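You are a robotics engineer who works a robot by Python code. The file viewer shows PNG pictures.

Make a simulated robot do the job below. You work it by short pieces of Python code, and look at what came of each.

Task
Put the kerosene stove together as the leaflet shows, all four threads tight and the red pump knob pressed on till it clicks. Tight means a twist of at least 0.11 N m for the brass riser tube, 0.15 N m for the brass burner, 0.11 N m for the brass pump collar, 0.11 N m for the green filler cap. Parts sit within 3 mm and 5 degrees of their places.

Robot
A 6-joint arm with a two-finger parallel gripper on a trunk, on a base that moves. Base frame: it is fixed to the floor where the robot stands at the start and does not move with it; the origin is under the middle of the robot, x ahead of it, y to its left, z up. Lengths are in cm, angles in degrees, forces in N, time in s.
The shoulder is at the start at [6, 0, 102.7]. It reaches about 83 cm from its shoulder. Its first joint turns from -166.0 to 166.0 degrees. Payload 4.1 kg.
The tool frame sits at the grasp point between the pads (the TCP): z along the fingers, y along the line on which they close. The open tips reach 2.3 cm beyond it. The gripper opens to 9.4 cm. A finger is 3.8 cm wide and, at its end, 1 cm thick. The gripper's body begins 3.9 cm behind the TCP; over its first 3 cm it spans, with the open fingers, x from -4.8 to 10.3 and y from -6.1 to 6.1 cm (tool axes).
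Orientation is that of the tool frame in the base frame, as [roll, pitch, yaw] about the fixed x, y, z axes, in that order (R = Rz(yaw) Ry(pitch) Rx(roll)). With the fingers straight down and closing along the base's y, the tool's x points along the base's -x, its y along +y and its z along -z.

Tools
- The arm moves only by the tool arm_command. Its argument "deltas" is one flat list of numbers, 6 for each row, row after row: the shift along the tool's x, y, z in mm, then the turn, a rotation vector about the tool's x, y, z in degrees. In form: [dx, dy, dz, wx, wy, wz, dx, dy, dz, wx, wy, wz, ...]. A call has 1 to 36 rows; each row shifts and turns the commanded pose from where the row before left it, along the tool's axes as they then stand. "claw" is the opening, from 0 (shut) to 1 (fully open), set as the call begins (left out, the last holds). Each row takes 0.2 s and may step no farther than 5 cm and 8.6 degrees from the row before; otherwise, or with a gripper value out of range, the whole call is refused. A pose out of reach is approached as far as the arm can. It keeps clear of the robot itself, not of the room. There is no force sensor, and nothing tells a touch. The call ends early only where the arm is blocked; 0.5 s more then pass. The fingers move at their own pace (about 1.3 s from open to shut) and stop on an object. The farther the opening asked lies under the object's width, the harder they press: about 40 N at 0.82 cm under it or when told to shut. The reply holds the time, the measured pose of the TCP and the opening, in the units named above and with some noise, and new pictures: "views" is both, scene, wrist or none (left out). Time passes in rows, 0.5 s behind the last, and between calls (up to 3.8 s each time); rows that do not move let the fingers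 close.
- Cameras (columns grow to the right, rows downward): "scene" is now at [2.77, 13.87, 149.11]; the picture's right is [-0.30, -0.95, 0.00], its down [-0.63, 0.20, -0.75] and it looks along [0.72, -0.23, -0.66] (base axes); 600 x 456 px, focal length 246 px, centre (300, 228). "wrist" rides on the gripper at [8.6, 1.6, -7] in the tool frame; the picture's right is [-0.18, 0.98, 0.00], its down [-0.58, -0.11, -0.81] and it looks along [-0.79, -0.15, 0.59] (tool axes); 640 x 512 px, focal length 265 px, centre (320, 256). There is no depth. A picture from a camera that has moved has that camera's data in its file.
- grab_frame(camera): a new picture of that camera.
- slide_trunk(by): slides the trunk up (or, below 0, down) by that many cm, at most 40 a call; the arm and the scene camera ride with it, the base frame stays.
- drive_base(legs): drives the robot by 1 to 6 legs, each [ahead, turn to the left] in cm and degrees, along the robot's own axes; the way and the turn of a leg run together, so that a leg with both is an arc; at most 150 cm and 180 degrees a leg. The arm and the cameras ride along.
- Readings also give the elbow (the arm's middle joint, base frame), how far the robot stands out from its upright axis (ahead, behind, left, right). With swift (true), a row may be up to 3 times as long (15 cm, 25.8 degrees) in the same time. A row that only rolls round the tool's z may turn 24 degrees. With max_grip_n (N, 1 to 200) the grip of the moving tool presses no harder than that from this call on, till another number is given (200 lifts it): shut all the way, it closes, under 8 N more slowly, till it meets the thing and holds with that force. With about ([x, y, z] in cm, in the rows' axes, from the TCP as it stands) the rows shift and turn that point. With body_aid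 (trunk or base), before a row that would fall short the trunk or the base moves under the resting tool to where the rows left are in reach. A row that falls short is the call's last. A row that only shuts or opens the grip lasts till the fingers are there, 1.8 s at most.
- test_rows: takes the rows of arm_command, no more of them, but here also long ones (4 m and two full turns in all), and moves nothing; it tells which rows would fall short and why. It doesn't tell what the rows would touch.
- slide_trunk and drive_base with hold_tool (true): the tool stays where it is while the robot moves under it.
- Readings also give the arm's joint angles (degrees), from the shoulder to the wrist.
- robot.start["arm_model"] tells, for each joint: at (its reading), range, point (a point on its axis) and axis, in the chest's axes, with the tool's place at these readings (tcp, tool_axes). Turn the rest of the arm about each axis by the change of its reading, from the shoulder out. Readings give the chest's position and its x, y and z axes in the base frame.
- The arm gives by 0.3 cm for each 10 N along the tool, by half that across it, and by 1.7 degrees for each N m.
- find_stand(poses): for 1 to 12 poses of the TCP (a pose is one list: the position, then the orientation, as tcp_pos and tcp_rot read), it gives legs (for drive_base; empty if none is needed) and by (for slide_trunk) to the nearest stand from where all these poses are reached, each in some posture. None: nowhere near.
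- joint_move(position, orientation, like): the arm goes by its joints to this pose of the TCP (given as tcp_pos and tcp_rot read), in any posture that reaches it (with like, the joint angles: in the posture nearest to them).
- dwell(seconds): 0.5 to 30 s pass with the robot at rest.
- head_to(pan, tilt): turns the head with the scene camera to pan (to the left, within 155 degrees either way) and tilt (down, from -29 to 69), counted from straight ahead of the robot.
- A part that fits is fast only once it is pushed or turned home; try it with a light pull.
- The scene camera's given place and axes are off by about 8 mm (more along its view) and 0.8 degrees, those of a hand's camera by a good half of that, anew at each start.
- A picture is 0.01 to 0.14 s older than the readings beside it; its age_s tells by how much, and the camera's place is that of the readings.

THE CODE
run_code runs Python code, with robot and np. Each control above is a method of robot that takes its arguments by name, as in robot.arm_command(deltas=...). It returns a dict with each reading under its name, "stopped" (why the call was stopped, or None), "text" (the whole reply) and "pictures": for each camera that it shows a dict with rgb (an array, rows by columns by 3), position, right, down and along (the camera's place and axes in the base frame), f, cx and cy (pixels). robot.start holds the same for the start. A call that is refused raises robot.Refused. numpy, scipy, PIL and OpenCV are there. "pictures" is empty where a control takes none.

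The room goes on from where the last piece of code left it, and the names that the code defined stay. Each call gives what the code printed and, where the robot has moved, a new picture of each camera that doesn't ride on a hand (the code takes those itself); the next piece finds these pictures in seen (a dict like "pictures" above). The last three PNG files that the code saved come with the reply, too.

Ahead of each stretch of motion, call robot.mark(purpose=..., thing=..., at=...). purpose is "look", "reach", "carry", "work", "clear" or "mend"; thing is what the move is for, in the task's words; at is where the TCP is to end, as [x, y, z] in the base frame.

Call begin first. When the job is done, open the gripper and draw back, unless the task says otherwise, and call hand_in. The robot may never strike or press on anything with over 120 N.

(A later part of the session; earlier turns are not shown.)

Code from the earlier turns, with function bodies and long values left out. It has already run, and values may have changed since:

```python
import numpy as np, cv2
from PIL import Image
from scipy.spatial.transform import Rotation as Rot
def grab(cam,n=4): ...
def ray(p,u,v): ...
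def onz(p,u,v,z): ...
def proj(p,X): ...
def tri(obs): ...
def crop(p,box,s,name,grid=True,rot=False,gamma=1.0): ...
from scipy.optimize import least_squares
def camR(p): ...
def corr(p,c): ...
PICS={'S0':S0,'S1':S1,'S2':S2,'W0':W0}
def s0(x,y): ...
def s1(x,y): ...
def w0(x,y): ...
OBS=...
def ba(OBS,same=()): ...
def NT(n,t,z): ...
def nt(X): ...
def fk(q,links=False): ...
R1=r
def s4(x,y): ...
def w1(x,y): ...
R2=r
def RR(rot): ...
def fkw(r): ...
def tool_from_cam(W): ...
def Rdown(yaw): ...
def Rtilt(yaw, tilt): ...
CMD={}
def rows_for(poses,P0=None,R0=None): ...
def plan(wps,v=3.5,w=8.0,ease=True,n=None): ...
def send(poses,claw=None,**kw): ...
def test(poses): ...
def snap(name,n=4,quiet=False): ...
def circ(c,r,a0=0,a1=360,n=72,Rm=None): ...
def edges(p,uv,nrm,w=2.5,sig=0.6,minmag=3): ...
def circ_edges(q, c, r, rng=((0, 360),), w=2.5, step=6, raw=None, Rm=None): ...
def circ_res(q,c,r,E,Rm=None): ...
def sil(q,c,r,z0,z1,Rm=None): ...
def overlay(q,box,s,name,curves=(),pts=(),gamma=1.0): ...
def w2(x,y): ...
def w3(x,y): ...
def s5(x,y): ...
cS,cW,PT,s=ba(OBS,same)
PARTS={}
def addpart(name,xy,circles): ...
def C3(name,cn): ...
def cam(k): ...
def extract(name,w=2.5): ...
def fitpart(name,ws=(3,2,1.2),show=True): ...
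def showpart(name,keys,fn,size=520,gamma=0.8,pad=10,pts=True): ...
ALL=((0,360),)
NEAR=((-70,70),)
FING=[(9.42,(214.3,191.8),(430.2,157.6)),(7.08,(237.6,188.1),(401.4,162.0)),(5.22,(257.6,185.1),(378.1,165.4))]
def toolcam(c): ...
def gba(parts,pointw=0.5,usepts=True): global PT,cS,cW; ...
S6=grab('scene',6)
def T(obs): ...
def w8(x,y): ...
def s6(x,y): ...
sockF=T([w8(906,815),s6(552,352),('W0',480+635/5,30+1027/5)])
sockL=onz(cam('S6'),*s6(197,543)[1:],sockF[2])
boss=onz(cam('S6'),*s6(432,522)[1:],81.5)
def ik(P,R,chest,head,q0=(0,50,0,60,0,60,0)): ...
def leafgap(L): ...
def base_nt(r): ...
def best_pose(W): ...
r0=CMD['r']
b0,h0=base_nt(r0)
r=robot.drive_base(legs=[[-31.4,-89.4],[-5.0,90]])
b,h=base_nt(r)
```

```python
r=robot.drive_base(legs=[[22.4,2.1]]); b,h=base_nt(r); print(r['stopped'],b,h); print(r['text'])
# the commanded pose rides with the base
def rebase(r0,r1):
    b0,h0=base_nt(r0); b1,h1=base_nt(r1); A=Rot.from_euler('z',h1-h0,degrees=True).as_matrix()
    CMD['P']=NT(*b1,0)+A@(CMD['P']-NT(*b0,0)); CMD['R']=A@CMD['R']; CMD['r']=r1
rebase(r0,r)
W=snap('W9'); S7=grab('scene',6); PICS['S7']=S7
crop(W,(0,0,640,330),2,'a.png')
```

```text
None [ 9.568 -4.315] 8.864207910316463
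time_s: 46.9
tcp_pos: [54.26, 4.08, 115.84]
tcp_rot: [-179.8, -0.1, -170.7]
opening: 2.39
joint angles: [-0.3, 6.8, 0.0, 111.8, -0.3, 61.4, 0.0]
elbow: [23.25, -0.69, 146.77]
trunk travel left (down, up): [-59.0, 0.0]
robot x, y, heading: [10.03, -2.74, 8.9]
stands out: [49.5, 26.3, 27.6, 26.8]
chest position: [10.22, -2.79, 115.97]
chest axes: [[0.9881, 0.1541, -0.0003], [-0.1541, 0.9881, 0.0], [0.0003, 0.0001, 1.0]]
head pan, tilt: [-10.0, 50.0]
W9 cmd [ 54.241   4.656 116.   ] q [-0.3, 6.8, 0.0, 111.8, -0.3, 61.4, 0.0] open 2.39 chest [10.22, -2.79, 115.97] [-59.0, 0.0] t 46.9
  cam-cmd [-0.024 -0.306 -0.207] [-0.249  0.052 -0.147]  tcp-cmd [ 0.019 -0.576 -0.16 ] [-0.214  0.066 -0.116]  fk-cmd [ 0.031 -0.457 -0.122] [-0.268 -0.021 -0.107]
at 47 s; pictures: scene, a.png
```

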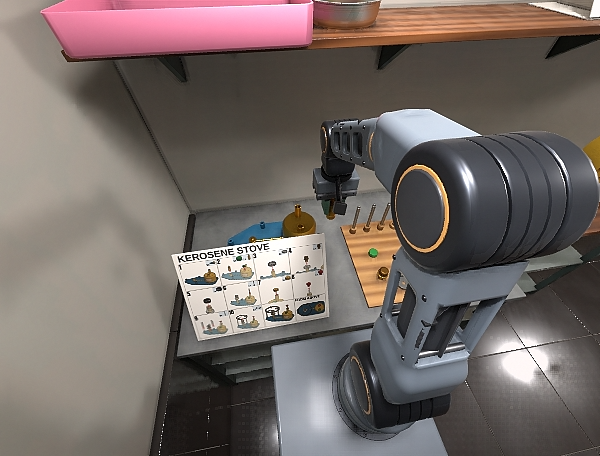

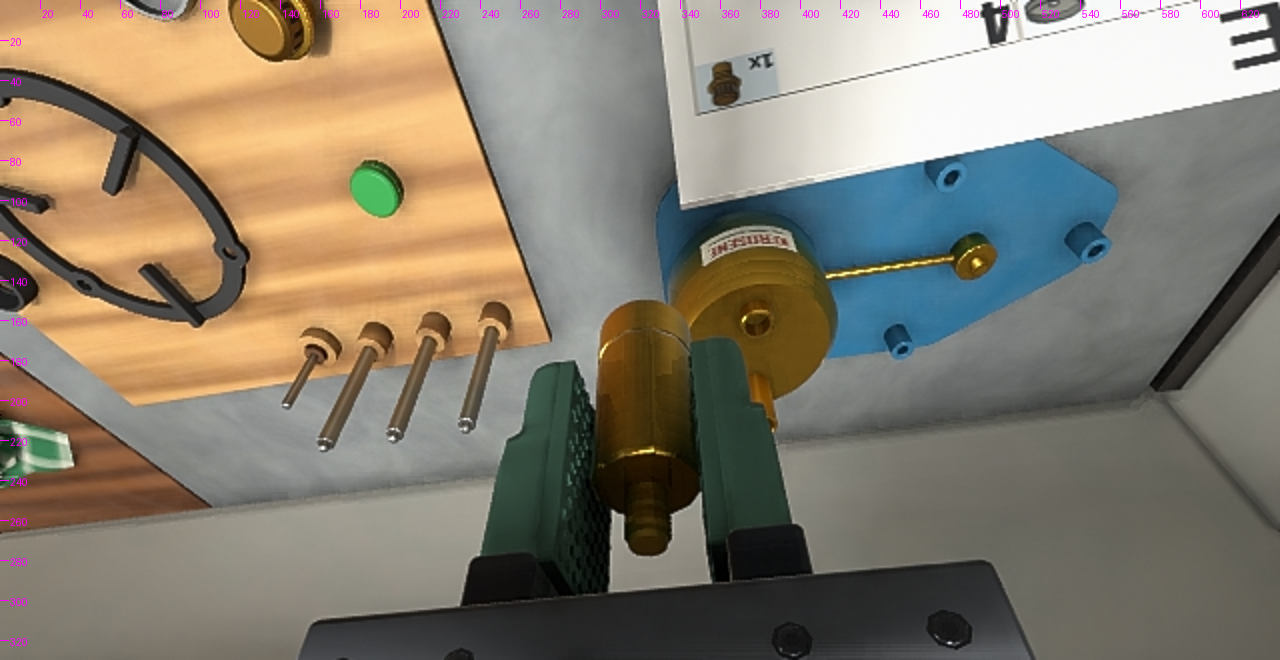

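```python
CMD['P']=CMD['P']+[0,-0.33,-0.05]
def w9(x,y): return ('W9',x/2,y/2)
boss=T([w9(979,263),s6(432,522)])
ps=plan([(NT(62,5,115),Rdown(229)),(NT(71.5,18.5,102),Rdown(285))],v=3.5); test(ps)
robot.mark(purpose='carry',thing='brass riser tube',at=list(NT(72.7,19.9,86)))
r=send(ps); W=snap('W10')
crop(W,(0,0,640,330),2,'a.png'); crop(PICS['W9'],(400,60,580,200),7,'b.png')
```

```text
[67.325 30.097 83.446] [71.204 19.194 83.446] [array([-0.2, -0.3]), array([-0.1, -0.1])]
every row is in reach
W10 cmd [ 67.726  29.457 102.   ] q [-22.2, 56.8, 0.0, 57.4, -0.4, 65.8, -73.4] open 2.39 chest [10.2, -2.79, 115.98] [-59.0, 0.0] t 50.2
  cam-cmd [ 0.162 -0.201 -0.084] [-0.333 -0.265 -0.345]  tcp-cmd [ 0.104 -0.327 -0.31 ] [-0.239 -0.27  -0.299]  fk-cmd [ 0.113 -0.287 -0.168] [-0.318 -0.181 -0.352]
at 50 s; pictures: scene, a.png, b.png
```

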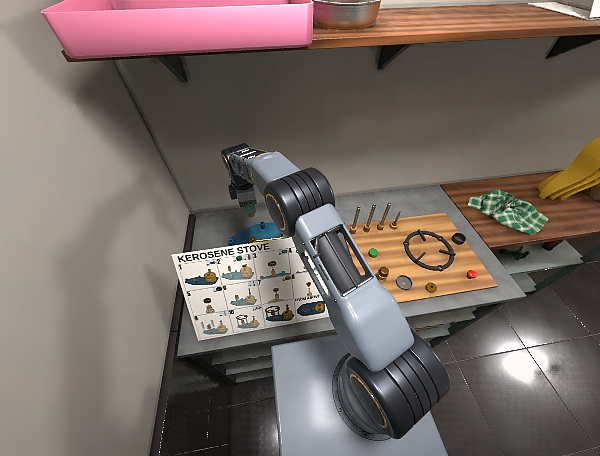

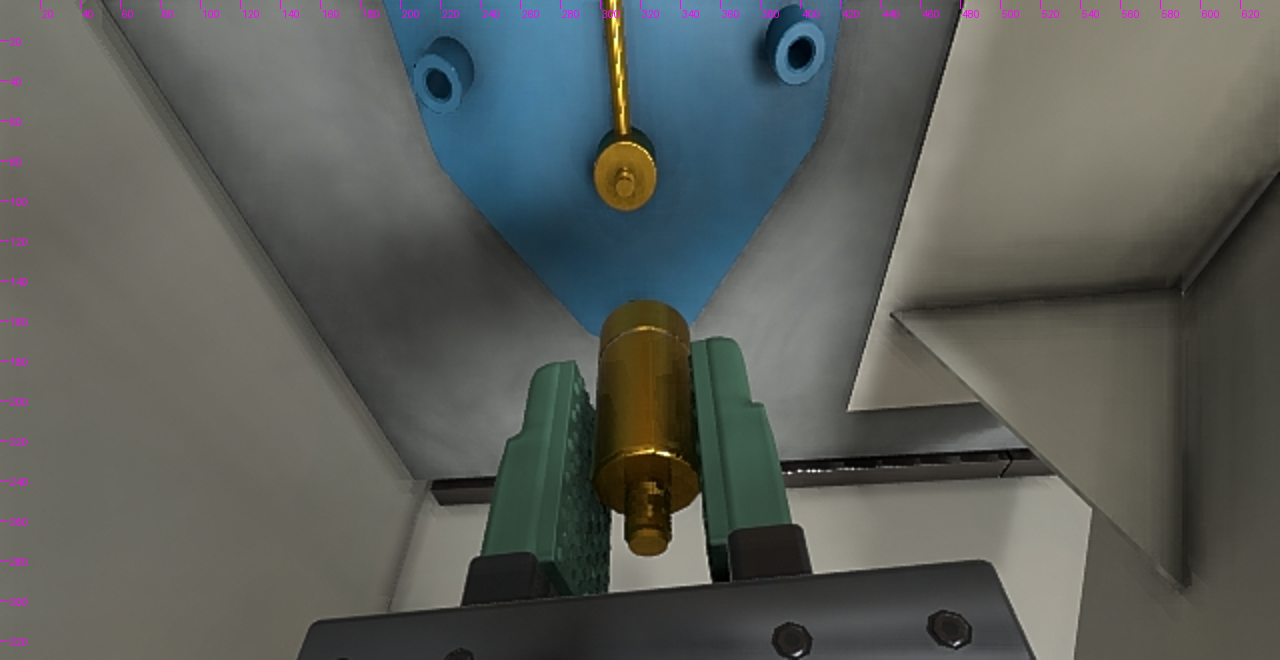

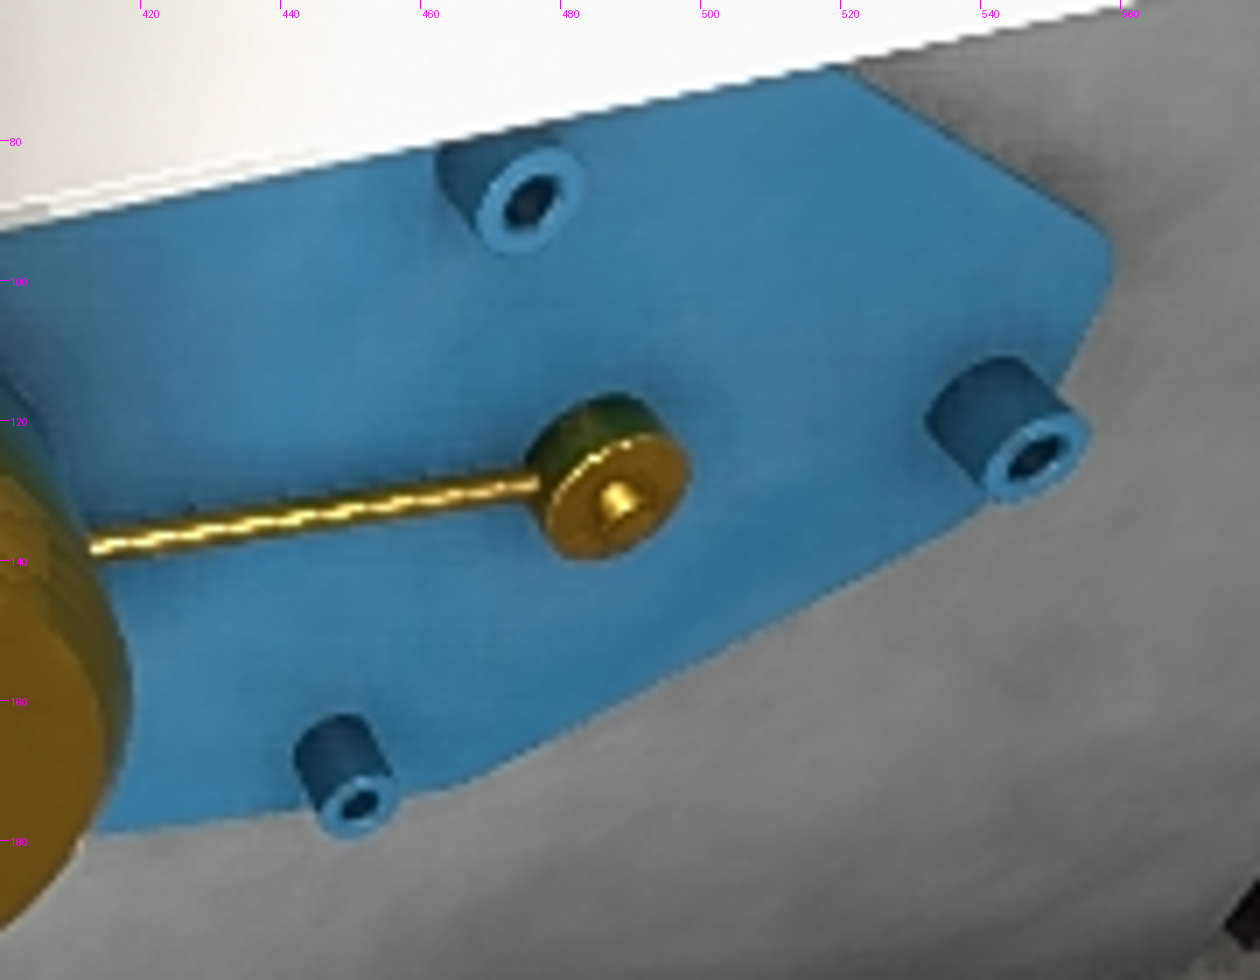

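```python
def w9z(x,y): return ('W9',400+x/7,60+y/7)
boss=T([w9z(617,499),('W10',313,88)])
sockN=T([w9z(531,198),('W10',400,26.3)])
sockF=T([w9z(360,802),('W10',219,41.5)])
sockL=onz(cam('W9'),*w9z(1035,459)[1:],sockF[2]); print(sockL,nt(sockL),(sockL+sockF+sockN)/3)
crop(PICS['W10'],(280,55,345,115),14,'a.png')
```

```text
[68.529 31.165 81.334] [72.561 20.061 81.334] [array([-0.8,  0.1]), array([0.4, 1.2])]
[61.814 25.951 81.988] [65.113 15.961 81.988] [array([-0.9,  0.3]), array([0.3, 1.6])]
[76.47  28.026 81.907] [79.913 15.718 81.907] [array([-0.8,  0.3]), array([1.2, 1.8])]
[67.46  39.875 81.907] [72.868 28.831 81.907] [68.582 31.284 81.934]
at 50 s; pictures: a.png
```

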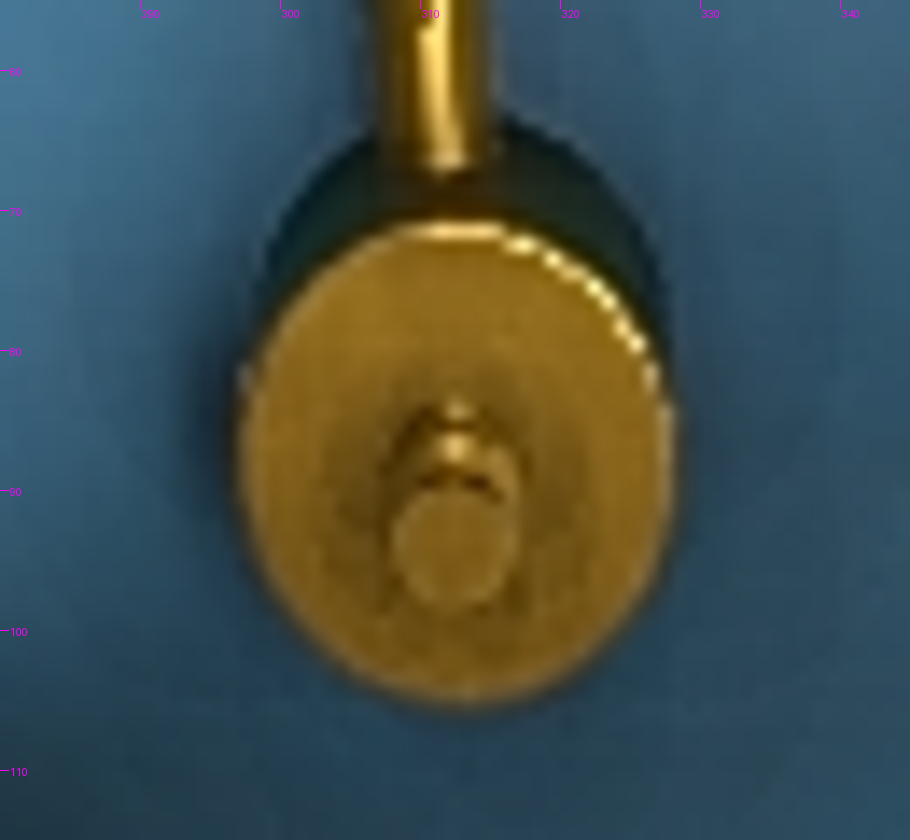

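```python
CMD['P']=CMD['P']+[0.05,-0.1,-0.08]
ps=plan([(np.array([68.55,31.2,90.0]),Rdown(368))],v=2); test(ps)
r=send(ps); W=snap('W11')
crop(W,(0,0,640,330),2,'a.png'); crop(seen['scene'] if False else grab('scene',2),(190,130,360,300),5,'b.png')
```

```text
every row is in reach
W11 cmd [68.55 31.2  90.  ] q [-23.3, 73.6, 0.0, 46.4, -0.3, 60.4, -155.2] open 2.39 chest [10.19, -2.78, 115.98] [-59.0, 0.0] t 53.2
  cam-cmd [-0.023 -0.032 -0.06 ] [-0.448  0.087 -0.443]  tcp-cmd [-0.08 -0.33  0.  ] [-0.423  0.144 -0.499]  fk-cmd [-0.06  -0.205 -0.094] [-0.449  0.203 -0.467]
at 53 s; pictures: scene, a.png, b.png
```

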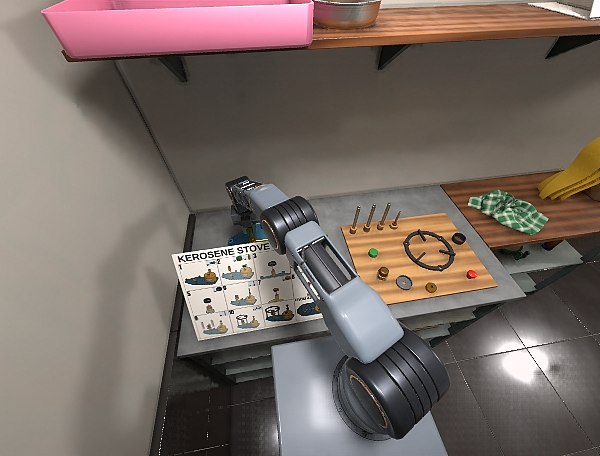

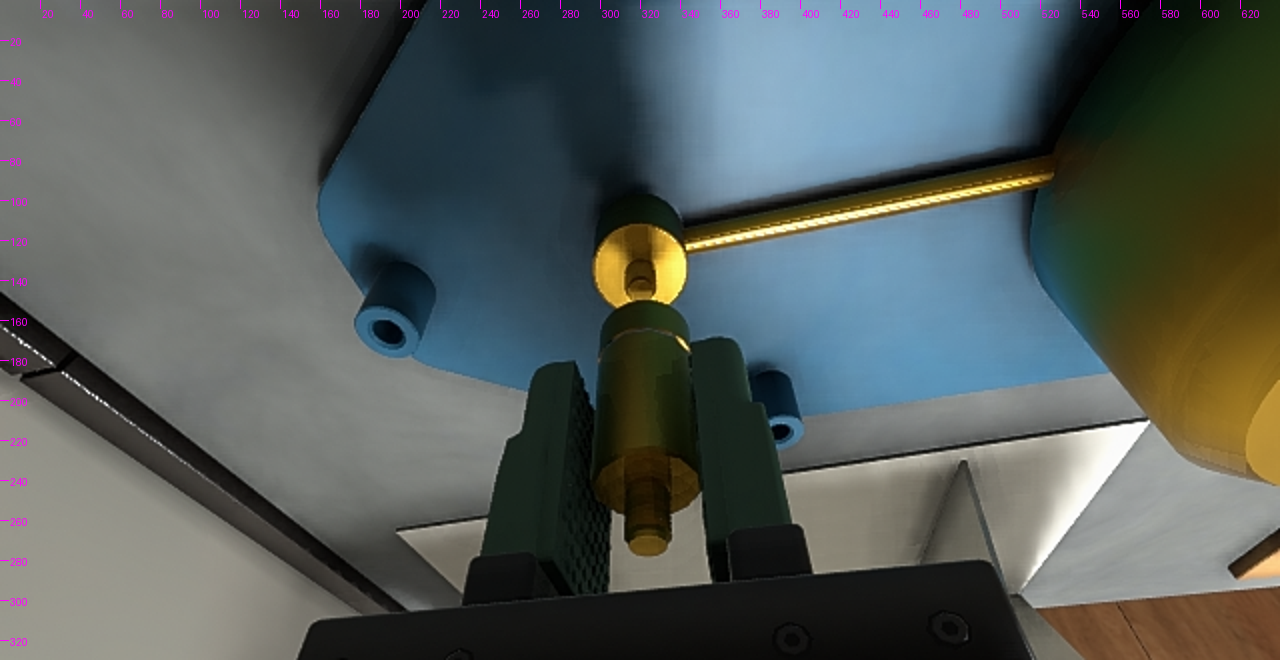

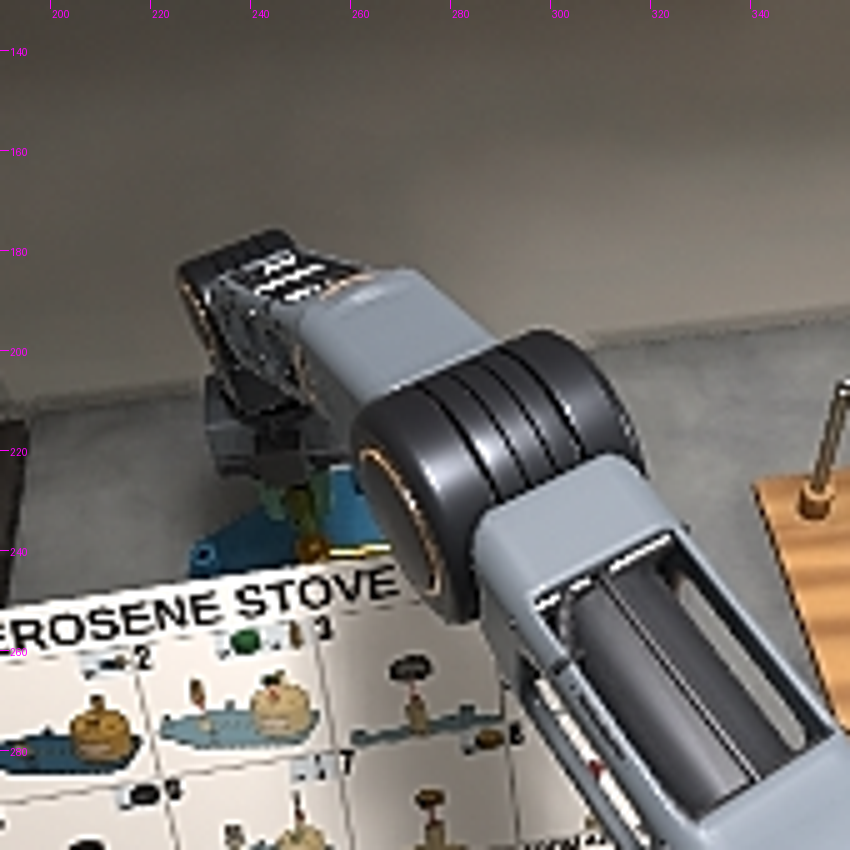

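```python
PICS['W0']['r']=robot.start; PICS['W1']['r']=R1; PICS['W2']['r']=R2
def settool(W):
    if 'tool0' in W: return
    r=W['r']; Pc,Rc=tool_from_cam(W); Pf,Rf=fkw(r)
    W['tool0']=((Pc+Pf+np.array(r['tcp_pos']))/3, Rot.from_matrix([Rc,Rf,RR(r['tcp_rot'])]).mean(weights=[3,1,1]).as_matrix()); W['d']=np.zeros(6)
def toolpose(k,d=None):
    W=PICS[k]; settool(W); d=W['d'] if d is None else d
    return W['tool0'][0]+d[3:], Rot.from_rotvec(np.radians(d[:3])).as_matrix()@W['tool0'][1]
def wcam(k,c=None,d=None):
    P,R=toolpose(k,d); tc=toolcam(cW if c is None else c)
    return dict(position=P+R@tc['position'],right=R@tc['right'],down=R@tc['down'],along=R@tc['along'],f=265.,cx=320.,cy=256.,rgb=PICS[k]['rgb'])
def cam(k): return wcam(k) if k[0]=='W' else corr(PICS[k],cS)
def gba2(parts,pts=(),fixmount=False,free=None,show=True,sigE=0.5):
    global cW
    obs={n:[o for o in OBS[n] if o[0][0]=='W'] for n in pts}; names=[n for n in pts if len(obs[n])>1]
    X0=np.array([PT[n] for n in names]).ravel()
    pv=[np.r_[PARTS[n]['xy'],np.ravel(list(PARTS[n]['c'].values()))] for n in parts]
    keys=sorted({a for n in names for a,_,_ in obs[n]}|{k for n in parts for k,_ in PARTS[n]['obs']})
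    fk_=[k for k in keys if free is None or k in free]
    for k in keys: settool(PICS[k])
    x0=np.r_[cW,FP,np.ravel([PICS[k]['d'] for k in fk_]),X0,np.concatenate(pv)]; i0=9+6*len(fk_); c0=cW.copy()
    def res(x):
        D=dict(zip(fk_,x[9:i0].reshape(-1,6)))
        P={k:wcam(k,x[:6],D.get(k)) for k in keys}
        X=x[i0:i0+len(X0)].reshape(-1,3); r=[]
        for n,Xi in zip(names,X):
            for a,u,v in obs[n]: r+=list((proj(P[a],Xi)-[u,v])/0.5)
        r+=list(x[:3]/0.35)+list(x[3:6]/[0.3,0.3,0.5])
        if fixmount: r+=list((x[:6]-c0)/1e-3)
        for d in D.values(): r+=list(d[:3]/0.035)+list(d[3:]/0.05)
        tc=toolcam(x[:6])
        for o,a,b in FING: r+=list((proj(tc,[x[6],-o/2-x[8],x[7]])-a)/0.6)+list((proj(tc,[x[6],o/2+x[8],x[7]])-b)/0.6)
        r+=[(x[6]-1.9)/0.2,(x[7]-2.3)/0.08,(x[8]-0.04)/0.05]
        i=i0+len(X0); rr=[]
        for n,v in zip(parts,pv):
            y=x[i:i+len(v)]; i+=len(v); cns=list(PARTS[n]['c'])
            for (k,cn),E in PARTS[n]['obs'].items():
                if len(E):
                    e=circ_res(P[k],np.r_[y[:2],y[2+2*cns.index(cn)]],y[3+2*cns.index(cn)],E)/0.35
                    rr.append(np.sign(e)*np.sqrt(np.log1p(e*e))*0.35/sigE)
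            rr.append((y-v)/2); rr.append(np.array([(y[2+2*cns.index(cn)+j]-vv)/sg for cn,j,vv,sg in PARTS[n]['pri']]))
        return np.concatenate([np.array(r)]+rr)
    s=least_squares(res,x0,max_nfev=15); x=s.x
    cW=x[:6]; FP[:]=x[6:9]
    for k,d in zip(fk_,x[9:i0].reshape(-1,6)): PICS[k]['d']=d.copy()
    PT.update(dict(zip(names,x[i0:i0+len(X0)].reshape(-1,3)))); i=i0+len(X0)
    for n,v in zip(parts,pv):
        y=x[i:i+len(v)]; i+=len(v); PARTS[n]['xy']=y[:2].copy()
        for j,c in enumerate(PARTS[n]['c']): PARTS[n]['c'][c]=list(y[2+2*j:4+2*j])
    if show:
        C=np.linalg.pinv(s.jac.T@s.jac); tc=toolcam(cW)
        print('cW',cW,'sd',np.sqrt(np.diag(C))[:6],'cam in tool',tc['position'],'finger',FP,'rms',round(np.sqrt(np.mean(s.fun**2)),3))
        print({k:PICS[k]['d'].round(2).tolist() for k in fk_})
        for n in parts: print(n,PARTS[n]['xy'],{c:np.round(v,3).tolist() for c,v in PARTS[n]['c'].items()})
FP=np.array([1.86,2.28,0.07])
addpart('boss',boss,{'top':[81.2,1.5],'stud':[82.3,0.42]})
addpart('sN',sockN,{'out':[81.95,1.1],'in':[81.95,0.6]}); addpart('sF',sockF,{'out':[81.95,1.1],'in':[81.95,0.6]}); addpart('sL',sockL,{'out':[81.95,1.1],'in':[81.95,0.6]})
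showpart('boss',['W9','W10','W11'],'a.png',size=450); showpart('sL',['W9','W11'],'b.png',size=450); showpart('sN',['W9','W10','W11'],'c.png',size=450)
```

```text
at 53 s; pictures: b.png, t.png, c.png
```

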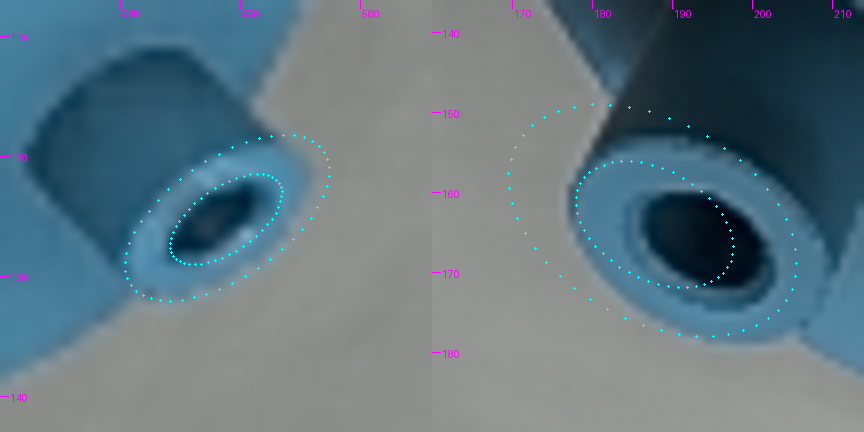

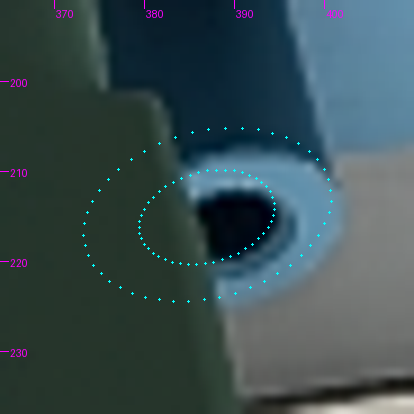

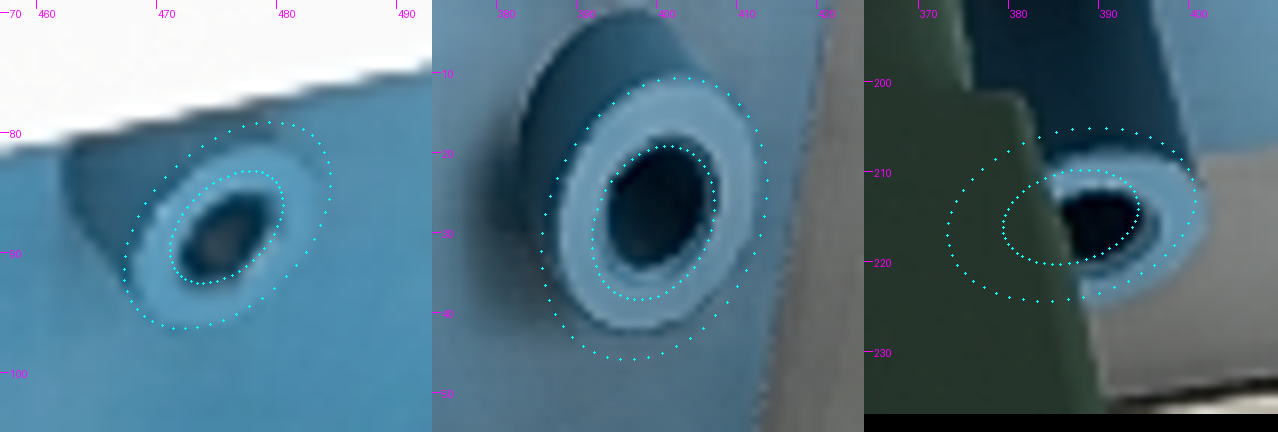

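```python
def showpart(name,keys,fn,size=450,gamma=0.8,pad=8,pts=True):
    rows=[]
    for nm,ks in (zip(name,keys) if isinstance(name,list) else [(name,keys)]):
        P=PARTS[nm]; ims=[]
        for k in ks:
            q=cam(k); cs=[circ(*C3(nm,cn),n=48) for cn in P['c']]; uv=proj(q,np.concatenate(cs))
            m=(uv.min(0)+uv.max(0))/2; h=int((uv.max(0)-uv.min(0)).max()/2+pad); sc=max(1,int(size/(2*h)))
            ims.append(overlay(q,(int(m[0])-h,int(m[1])-h,int(m[0])+h,int(m[1])+h),sc,'/tmp/t.bmp',cs,[E for (kk,cn),E in P['obs'].items() if kk==k and pts and len(E)],gamma=gamma))
        rows.append(ims)
    im=Image.new('RGB',(max(sum(i.width for i in ims) for ims in rows),sum(max(i.height for i in ims) for ims in rows))); y=0
    for ims in rows:
        x=0
        for i in ims: im.paste(i,(x,y)); x+=i.width
        y+=max(i.height for i in ims)
    im.save(fn)
OBS['sL']=[('W9',547.7,125.5),('W11',193.8,166)]; OBS['sN']=[('W9',475.6,88.6),('W10',400,26.3),('W11',389.5,216)]
OBS['sF']=[('W9',451.4,174.6),('W10',219,41.5),w8(906,815),('W0',480+635/5,30+1027/5)]
OBS['stud']=[('W10',312.4,93.8),('W11',320.3,143.5)]
PT.update(sL=sockL,sN=sockN,sF=sockF,stud=boss+[0,0,1])
PARTS['ring']['spec']=[s_ for s_ in PARTS['ring']['spec']]+[('W8','top',((100,260),)),('W8','bot',NEAR)]
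PARTS['grate']['spec']+=[(k,'out',((110,250),)) for k in('W8','W9')]+[('W8','in',NEAR)]
extract('ring',2); extract('grate',2)
BP=['b_nl','b_fr','b_nr','collar','dish','green','g1','g3','rod']
gba2(['ring','grate'],BP+['sL','sN','sF','stud'])
print({k:PT[k] for k in('sL','sN','sF','stud')})
for n in('sL','sN','sF'): addpart(n,PT[n],{'out':[PT[n][2],0.98]})
PARTS['sL']['spec']=[('W9','out',ALL),('W11','out',ALL)]; PARTS['sN']['spec']=[('W9','out',((-80,80),)),('W10','out',((-80,80),))]; PARTS['sF']['spec']=[('W9','out',((-80,80),)),('W10','out',ALL),('W8','out',ALL)]
addpart('boss',PT['stud'],{'top':[PT['stud'][2]-1.2,1.55],'stud':[PT['stud'][2],0.42]})
showpart(['boss','sL','sF'],[['W9','W10','W11'],['W9','W11'],['W8','W9','W10']],'a.png')
```

```text
cW [ 0.052  0.163  0.106 -0.229  0.113 -0.373] sd [0.074 0.052 0.047 0.022 0.093 0.081] cam in tool [ 8.892  1.468 -7.291] finger [1.851 2.311 0.053] rms 0.403
{'W0': [0.01, -0.01, 0.0, 0.01, 0.02, 0.03], 'W1': [0.01, 0.01, 0.02, -0.01, 0.04, -0.01], 'W10': [0.0, 0.0, -0.0, -0.02, 0.0, 0.0], 'W11': [-0.0, -0.0, 0.0, 0.0, -0.0, -0.02], 'W2': [-0.01, -0.02, -0.0, 0.05, -0.04, 0.02], 'W3': [0.0, -0.0, -0.0, -0.0, 0.01, -0.03], 'W4': [-0.0, -0.0, 0.01, 0.02, -0.04, 0.01], 'W8': [-0.0, 0.02, -0.0, -0.05, 0.0, -0.03], 'W9': [0.0, -0.0, -0.01, 0.0, -0.01, 0.02]}
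ring [ 68.857 -51.719] {'top': [81.16, 2.368], 'bot': [79.314, 2.293], 'hole': [79.333, 1.564]}
grate [ 64.208 -38.332] {'out': [79.926, 9.197], 'in': [79.981, 7.796]}
{'sL': array([67.393, 39.456, 82.031]), 'sN': array([61.863, 25.792, 81.982]), 'sF': array([76.474, 27.85 , 81.845]), 'stud': array([68.597, 31.076, 82.239])}
at 53 s; pictures: a.png
```

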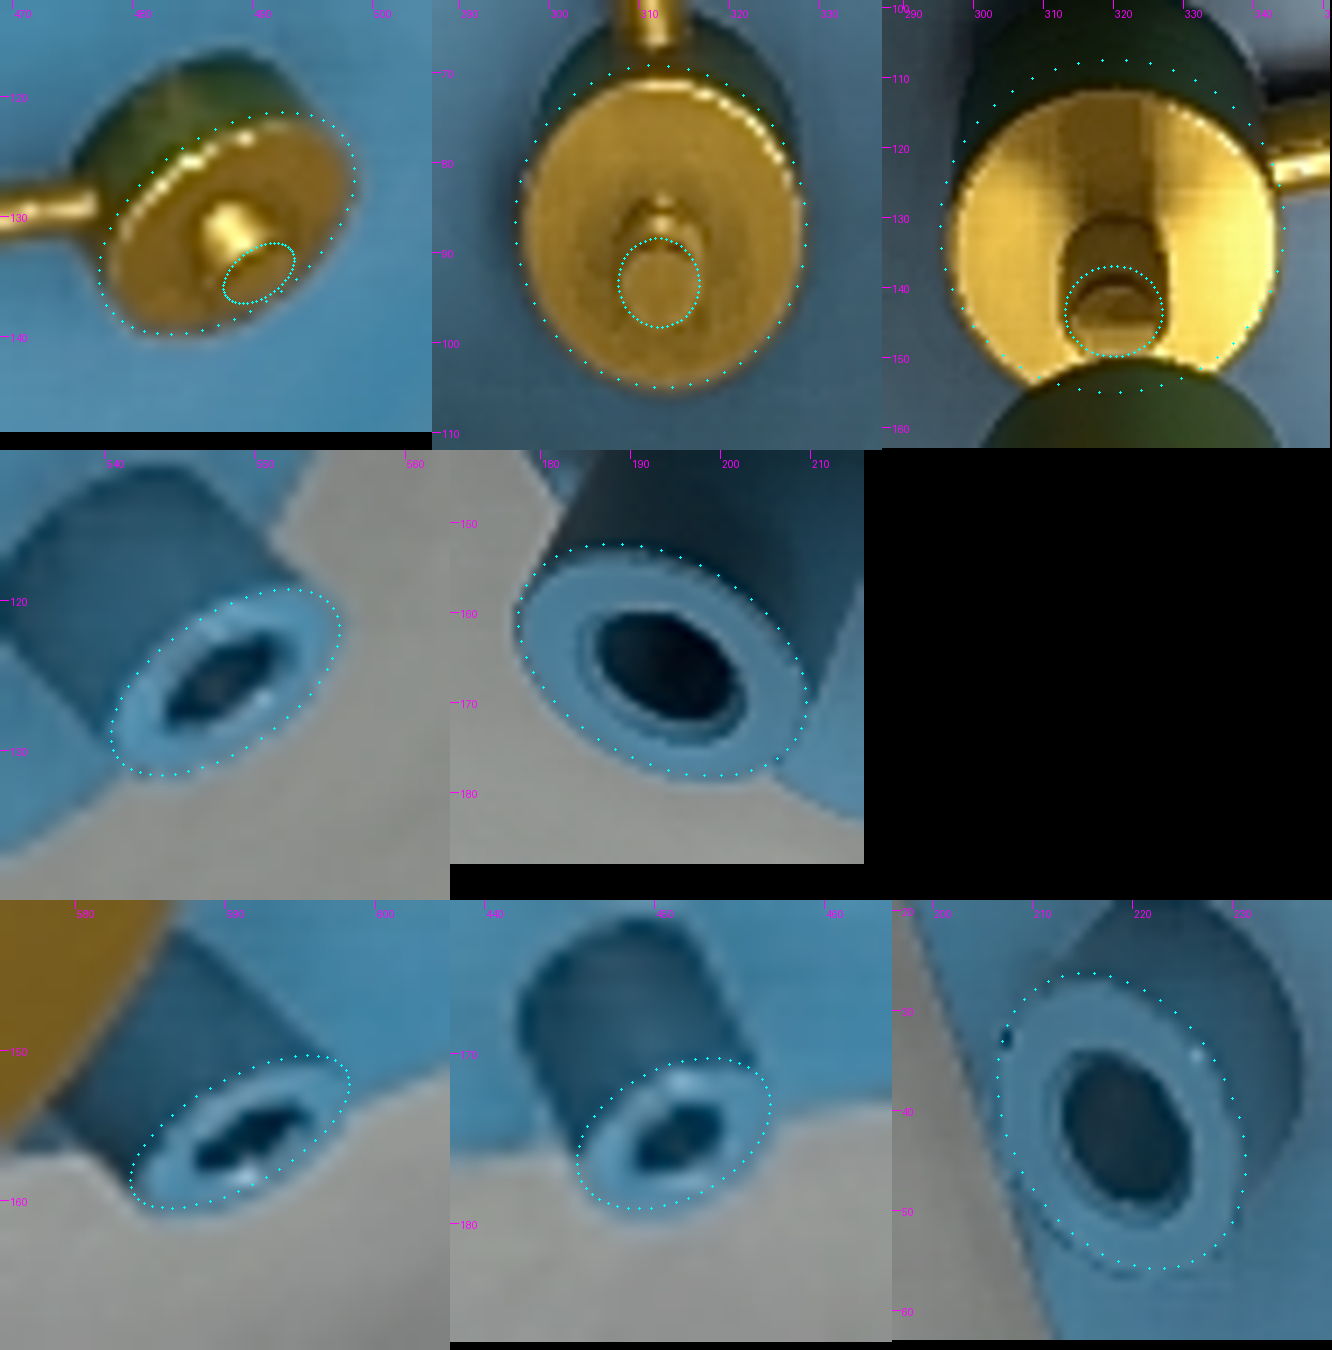

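```python
PARTS['boss']['c']={'top':[81.35,1.5],'stud':[82.3,0.42]}
PARTS['boss']['spec']=[('W9','top',((70,290),)),('W10','top',((70,290),)),('W11','top',((-85,-0),(0,60),(110,130),(230,290))),('W10','stud',((90,270),))]
for n in('sL','sN','sF'): PARTS[n]['c']['out']=[82.0,0.97]
for n in('boss','sL','sN','sF'): fitpart(n,ws=(2,1.5),show=False)
PARTS['riser']['c']={'bot':[79.24,1.254],'stud':[85.95,0.42]}; PARTS['riser']['pri']=[]
PARTS['riser']['spec']=[('W4','bot',((-80,80),)),('W5','bot',((-80,80),)),('W4','stud',((100,260),)),('W5','stud',((100,260),))]
fitpart('riser',ws=(3,2))
ST=['boss','sL','sN','sF']
gba2(['ring','grate','riser']+ST,BP)
for n in ['ring','grate','riser']+ST: extract(n,1.3)
gba2(['ring','grate','riser']+ST,BP)
showpart(['boss','riser'],[['W9','W10','W11'],['W4','W5']],'a.png')
def heldfit(k,c0,r,rng=NEAR,fixr=True,ws=(3,2,1.2),Rm=None,pri=None,box=None,fn=None):
    tc=toolcam(cW); tc['rgb']=PICS[k]['rgb']; c=np.array(c0,float)
    for w in ws:
        E=circ_edges(tc,c,r,rng,w=w,raw=PICS[k],step=4,Rm=Rm)
        f=lambda x: np.r_[circ_res(tc,x[:3],r if fixr else x[3],E,Rm)/0.3,(x[3]-r)*(100 if fixr else 1),[] if pri is None else (x[:3]-c0)/pri*3]
        s=least_squares(f,np.r_[c,r],loss='soft_l1'); c=s.x[:3]; r=r if fixr else s.x[3]
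    if fn:
        uv=proj(tc,circ(c,r,Rm=Rm)); m=uv.mean(0); h=int((uv.max(0)-uv.min(0)).max()/2+12)
        overlay(tc,(m[0]-h,m[1]-h,m[0]+h,m[1]+h),max(1,int(350/h)),fn,[circ(c,r,Rm=Rm)],[E],gamma=0.7)
    return c,r,round(0.3*np.median(np.abs(s.fun)),3)
P5,R5=toolpose('W5'); print('in tool at W5',R5.T@(C3('riser','bot')[0]-P5))
for k in('W6','W8','W9','W10','W11'):
    print(k,heldfit(k,[0,0,5.1],PARTS['riser']['c']['bot'][1],((-80,80),),pri=np.array([1,1,0.03]),fn='b.png')[::2],heldfit(k,[0,0,5.1],PARTS['riser']['c']['bot'][1],((-80,80),))[0])
P,R=toolpose('W11'); print('stud in tool',R.T@(C3('boss','stud')[0]-P),R.T@(C3('boss','top')[0]-P))
```

```text
riser [ 76.672 -49.732] {'bot': [79.183, 1.247], 'stud': [85.916, 0.394]} med px 0.125
cW [ 0.041  0.186  0.094 -0.236  0.104 -0.395] sd [0.063 0.045 0.039 0.02  0.089 0.072] cam in tool [ 8.916  1.466 -7.297] finger [1.866 2.312 0.056] rms 0.358
{'W0': [0.0, -0.01, 0.0, 0.0, 0.01, 0.02], 'W1': [0.01, 0.01, 0.02, -0.01, 0.04, -0.01], 'W10': [0.0, 0.0, -0.0, -0.02, 0.02, 0.0], 'W11': [-0.0, 0.0, -0.0, 0.01, -0.01, -0.01], 'W2': [-0.01, -0.02, -0.0, 0.05, -0.04, 0.02], 'W3': [0.01, -0.0, -0.01, -0.0, 0.02, -0.03], 'W4': [-0.0, -0.0, 0.0, 0.01, -0.03, 0.01], 'W5': [0.0, -0.0, -0.0, 0.01, -0.01, 0.01], 'W8': [-0.01, 0.02, 0.01, -0.07, 0.01, -0.03], 'W9': [0.0, -0.0, -0.02, 0.01, -0.01, 0.02]}
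ring [ 68.837 -51.701] {'top': [81.186, 2.364], 'bot': [79.33, 2.291], 'hole': [79.34, 1.568]}
grate [ 64.183 -38.321] {'out': [79.951, 9.19], 'in': [79.995, 7.793]}
riser [ 76.636 -49.698] {'bot': [79.245, 1.241], 'stud': [85.959, 0.387]}
boss [68.575 31.066] {'top': [81.294, 1.464], 'stud': [82.315, 0.409]}
sL [67.367 39.478] {'out': [82.047, 0.999]}
sN [61.879 25.818] {'out': [81.891, 0.928]}
sF [76.46  27.865] {'out': [82.001, 0.95]}
cW [ 0.014  0.189  0.089 -0.238  0.094 -0.407] sd [0.061 0.045 0.039 0.02  0.089 0.072] cam in tool [ 8.932  1.467 -7.296] finger [1.876 2.312 0.057] rms 0.317
{'W0': [0.0, -0.01, 0.0, 0.0, 0.01, 0.02], 'W1': [0.01, 0.01, 0.02, -0.01, 0.04, -0.01], 'W10': [0.0, 0.0, -0.0, -0.02, 0.02, 0.01], 'W11': [-0.0, 0.0, -0.0, 0.01, -0.01, -0.01], 'W2': [-0.01, -0.02, -0.0, 0.06, -0.03, 0.02], 'W3': [0.01, -0.0, -0.01, -0.01, 0.04, -0.02], 'W4': [0.0, -0.01, 0.01, 0.01, -0.05, -0.01], 'W5': [0.0, -0.0, -0.0, 0.02, -0.01, 0.0], 'W8': [-0.01, 0.03, 0.0, -0.07, 0.01, -0.03], 'W9': [0.0, -0.0, -0.01, 0.01, -0.01, 0.03]}
ring [ 68.822 -51.692] {'top': [81.281, 2.341], 'bot': [79.378, 2.301], 'hole': [79.323, 1.586]}
grate [ 64.188 -38.329] {'out': [79.983, 9.178], 'in': [79.996, 7.785]}
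riser [ 76.598 -49.661] {'bot': [79.305, 1.235], 'stud': [85.987, 0.385]}
boss [68.581 31.065] {'top': [81.292, 1.465], 'stud': [82.315, 0.408]}
sL [67.369 39.481] {'out': [82.045, 0.999]}
sN [61.884 25.818] {'out': [81.894, 0.93]}
sF [76.469 27.865] {'out': [81.999, 0.952]}
in tool at W5 [0.148 0.146 5.095]
W6 (array([0.1  , 0.008, 5.099]), np.float64(0.066)) [0.142 0.015 5.028]
W8 (array([0.105, 0.018, 5.1  ]), np.float64(0.222)) [0.122 0.021 5.071]
W9 (array([0.098, 0.018, 5.098]), np.float64(0.053)) [0.177 0.031 4.963]
W10 (array([0.092, 0.01 , 5.101]), np.float64(0.074)) [0.063 0.005 5.15 ]
W11 (array([0.091, 0.009, 5.1  ]), np.float64(0.042)) [0.095 0.01  5.094]
stud in tool [ 0.104 -0.114  7.624] [ 0.107 -0.121  8.648]
at 53 s; pictures: a.png, b.png
```

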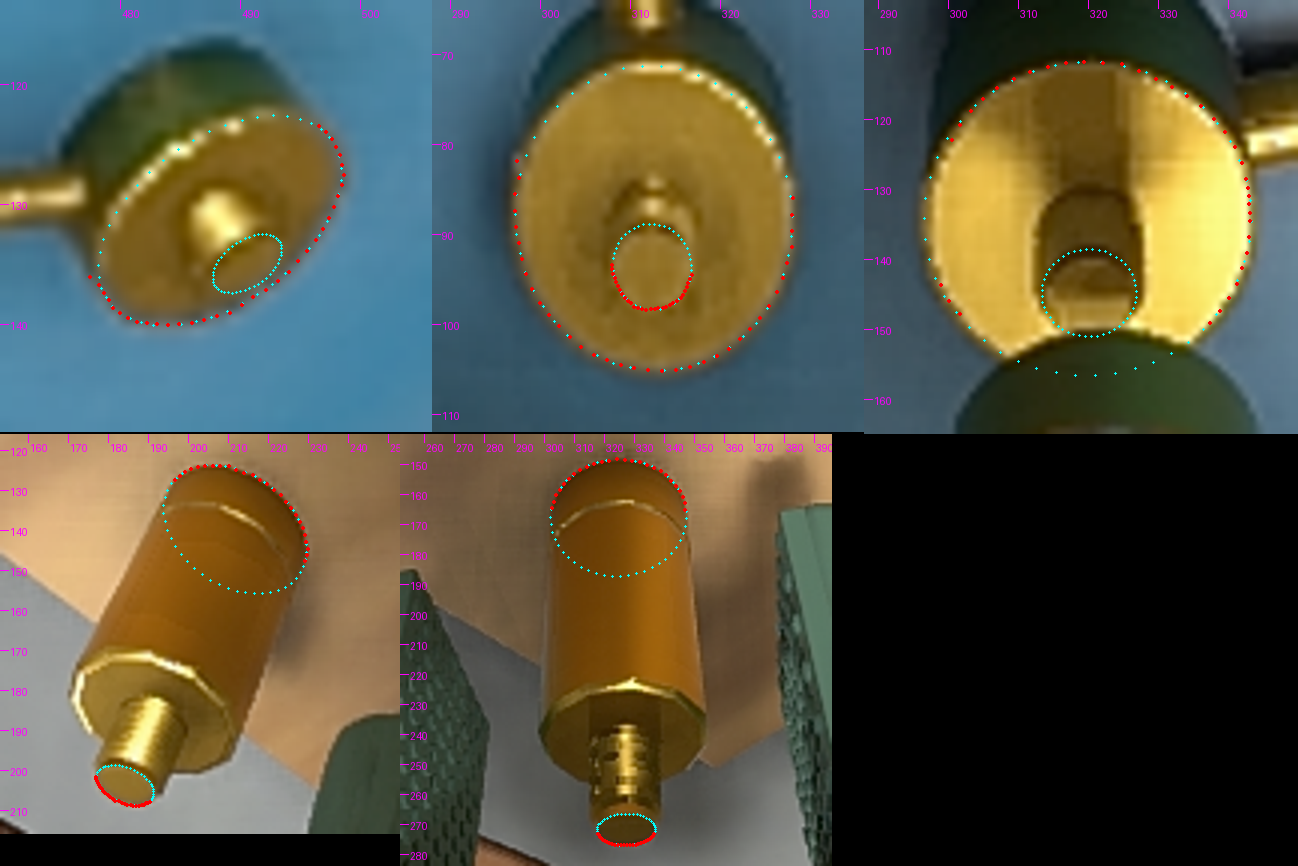

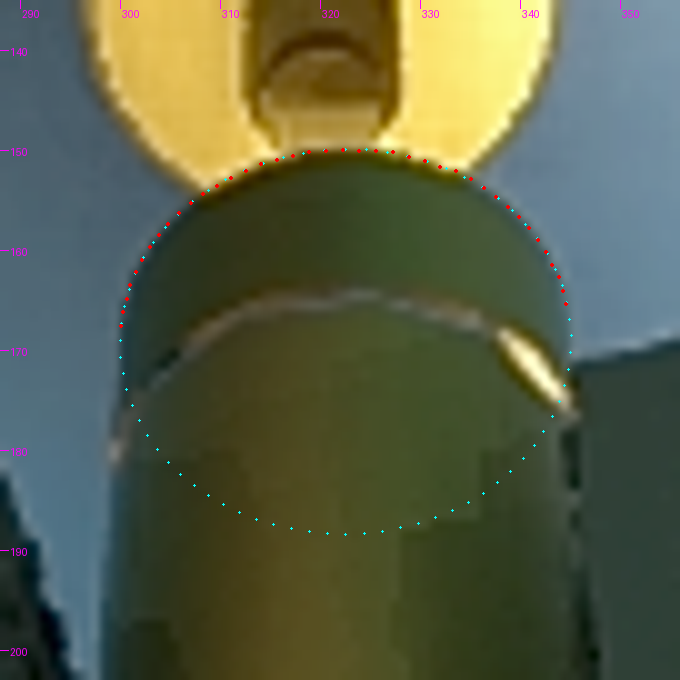

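```python
def sync(k):
    P,R=toolpose(k); CMD['P'],CMD['R']=P.copy(),R.copy()
def yaw_of(R): return np.degrees(np.arctan2(R[1,0],R[0,0]))
def localize(k,specs,ws=(2.5,1.5),show=True):
    # refine the tool pose of picture k against known circles
    W=PICS[k]; settool(W)
    for w in ws:
        q=cam(k); Es=[(C3(n,cn),circ_edges(q,*C3(n,cn),rng,w=w,raw=W)) for n,cn,rng in specs]
        def res(d):
            q=wcam(k,None,d); e=np.concatenate([circ_res(q,c,r,E) for (c,r),E in Es if len(E)])/0.35
            return np.r_[np.sign(e)*np.sqrt(np.log1p(e*e))*0.7,d[:3]/0.035,d[3:]/0.05]
        s=least_squares(res,W['d']); W['d']=s.x
    if show: print(k,'d',s.x,'med px',round(0.5*np.median(np.abs(s.fun[:-6])),2),'tool',toolpose(k)[0],'tool-cmd',toolpose(k)[0]-W['cmd'][0],Rot.from_matrix(toolpose(k)[1]@W['cmd'][1].T).as_rotvec(degrees=True))
def intool(k,X): P,R=toolpose(k); return R.T@(np.array(X)-P)
held=np.array([0.095,0.01,5.10]); B=np.r_[PARTS['boss']['xy'],0]
sync('W11'); Rg=Rdown(yaw_of(CMD['R']))
r=send(plan([(B+[0,0,82.6]-Rg@held,Rg)],v=1.0)); W=snap('W12')
SB=[('boss','top',((-80,80),)),('sL','out',ALL)]
localize('W12',SB); print(intool('W12',C3('boss','stud')[0]))
showpart(['boss','sL'],[['W12'],['W12']],'a.png',size=600)
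```

```text
W12 cmd [68.485 31.062 87.7  ] q [-23.2, 76.7, 0.0, 44.3, 0.2, 59.1, -156.0] open 2.39 chest [10.19, -2.77, 115.97] [-59.0, 0.0] t 54.5
  cam-cmd [ 0.103  0.16  -0.168] [0.063 0.139 0.39 ]  tcp-cmd [-0.025 -0.152 -0.01 ] [0.072 0.212 0.36 ]  fk-cmd [ 0.066  0.013 -0.028] [0.076 0.183 0.441]
W12 d [ 0.002  0.001 -0.003  0.012 -0.013  0.046] med px 0.11 tool [68.545 31.056 87.677] tool-cmd [ 0.059 -0.006 -0.023] [0.07  0.164 0.392]
[0.051 0.005 5.362]
at 55 s; pictures: scene, a.png
```

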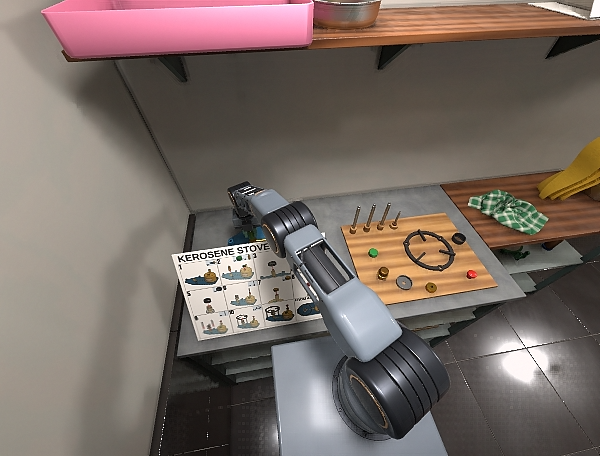

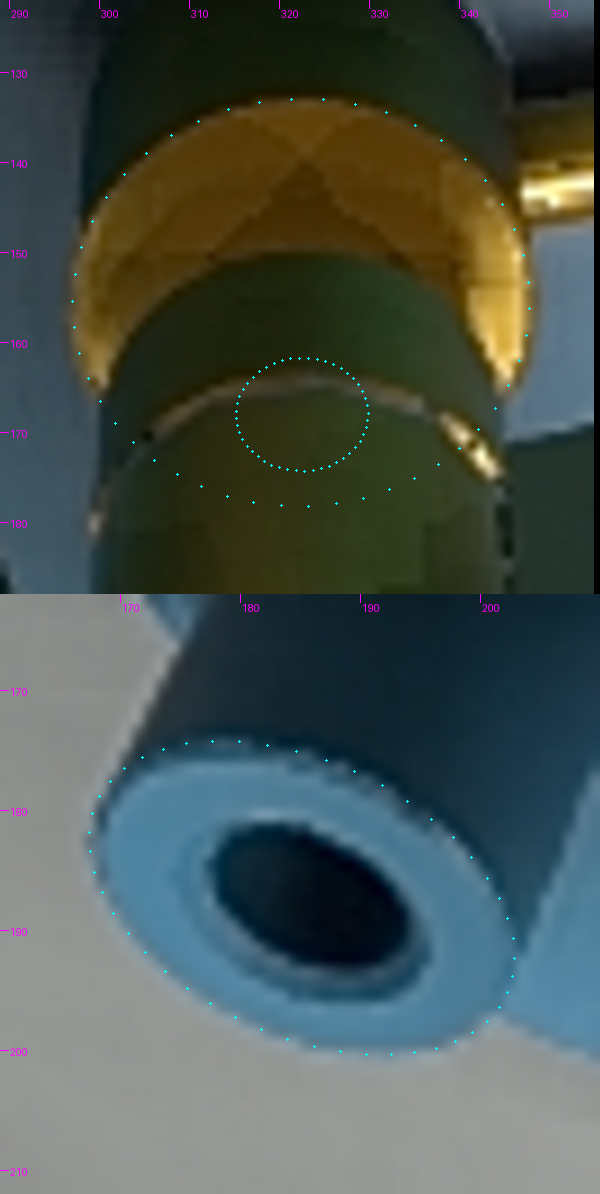

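```python
robot.mark(purpose='work',thing='brass riser tube',at=list(B+[0,0,86.5]))
r=send(plan([(CMD['P']+[-0.04,0,-0.68],None)],n=3,ease=False)); W=snap('W13')
localize('W13',SB); print('boss top in tool',intool('W13',C3('boss','top')[0]),'held',heldfit('W13',held,1.235,((-80,80),),pri=np.array([0.02,1,1]))[0])
showpart(['boss'],[['W13']],'a.png',size=600)
```

```text
W13 cmd [68.445 31.062 87.02 ] q [-23.2, 77.6, 0.0, 43.7, 0.1, 58.9, -155.9] open 2.39 chest [10.18, -2.79, 115.98] [-59.0, 0.0] t 55.3
  cam-cmd [ 0.017 -0.044 -0.098] [-0.135  0.348  0.393]  tcp-cmd [ 0.035 -0.032  0.08 ] [-0.027  0.198  0.36 ]  fk-cmd [ 0.071 -0.061  0.019] [-0.044  0.218  0.387]
W13 d [ 0.001 -0.    -0.005  0.03   0.045  0.   ] med px 0.11 tool [68.516 31.061 87.021] tool-cmd [ 0.071 -0.001  0.001] [-0.094  0.292  0.379]
boss top in tool [ 0.095 -0.     5.729] held [0.096 0.011 5.142]
at 55 s; pictures: scene, a.png
```

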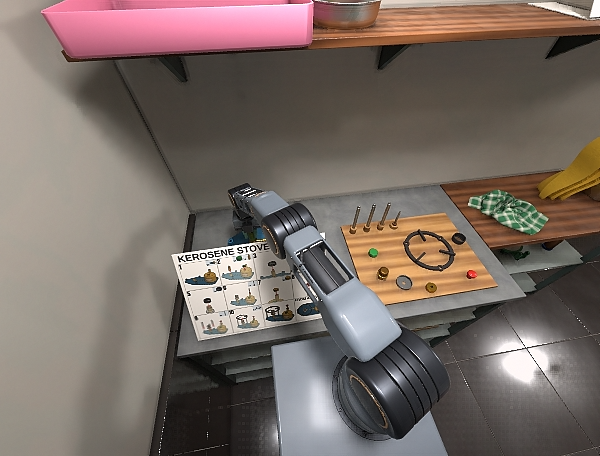

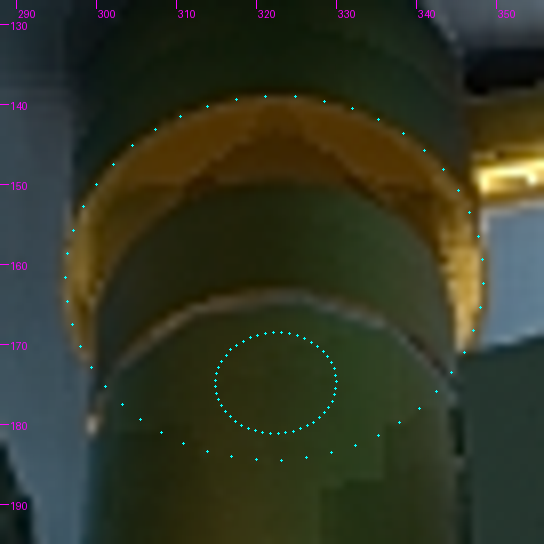

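```python
r=send(plan([(CMD['P']+[0,0,-0.42],None)],n=2,ease=False)); W=snap('W14')
localize('W14',SB); print('boss top in tool',intool('W14',C3('boss','top')[0]),'held',heldfit('W14',held,1.235,((-80,80),),pri=np.array([0.02,1,1]))[0])
showpart(['boss'],[['W14']],'a.png',size=600)
```

```text
W14 cmd [68.445 31.062 86.6  ] q [-23.3, 78.0, 0.0, 43.0, 0.1, 59.2, -155.9] open 2.39 chest [10.21, -2.93, 116.0] [-59.0, 0.0] t 55.9
  cam-cmd [ 0.027 -0.045  0.322] [-0.148  0.35   0.385]  tcp-cmd [ 0.035 -0.032  0.5  ] [-0.027  0.198  0.36 ]  fk-cmd [ 0.156 -0.051  0.458] [-0.01   0.18   0.475]
W14 d [-0.002  0.001 -0.009  0.001  0.045 -0.005] med px 0.1 tool [68.519 31.065 87.022] tool-cmd [0.074 0.003 0.422] [-0.098  0.286  0.389]
boss top in tool [0.091 0.003 5.729] held [0.096 0.015 5.14 ]
at 56 s; pictures: scene, a.png
```

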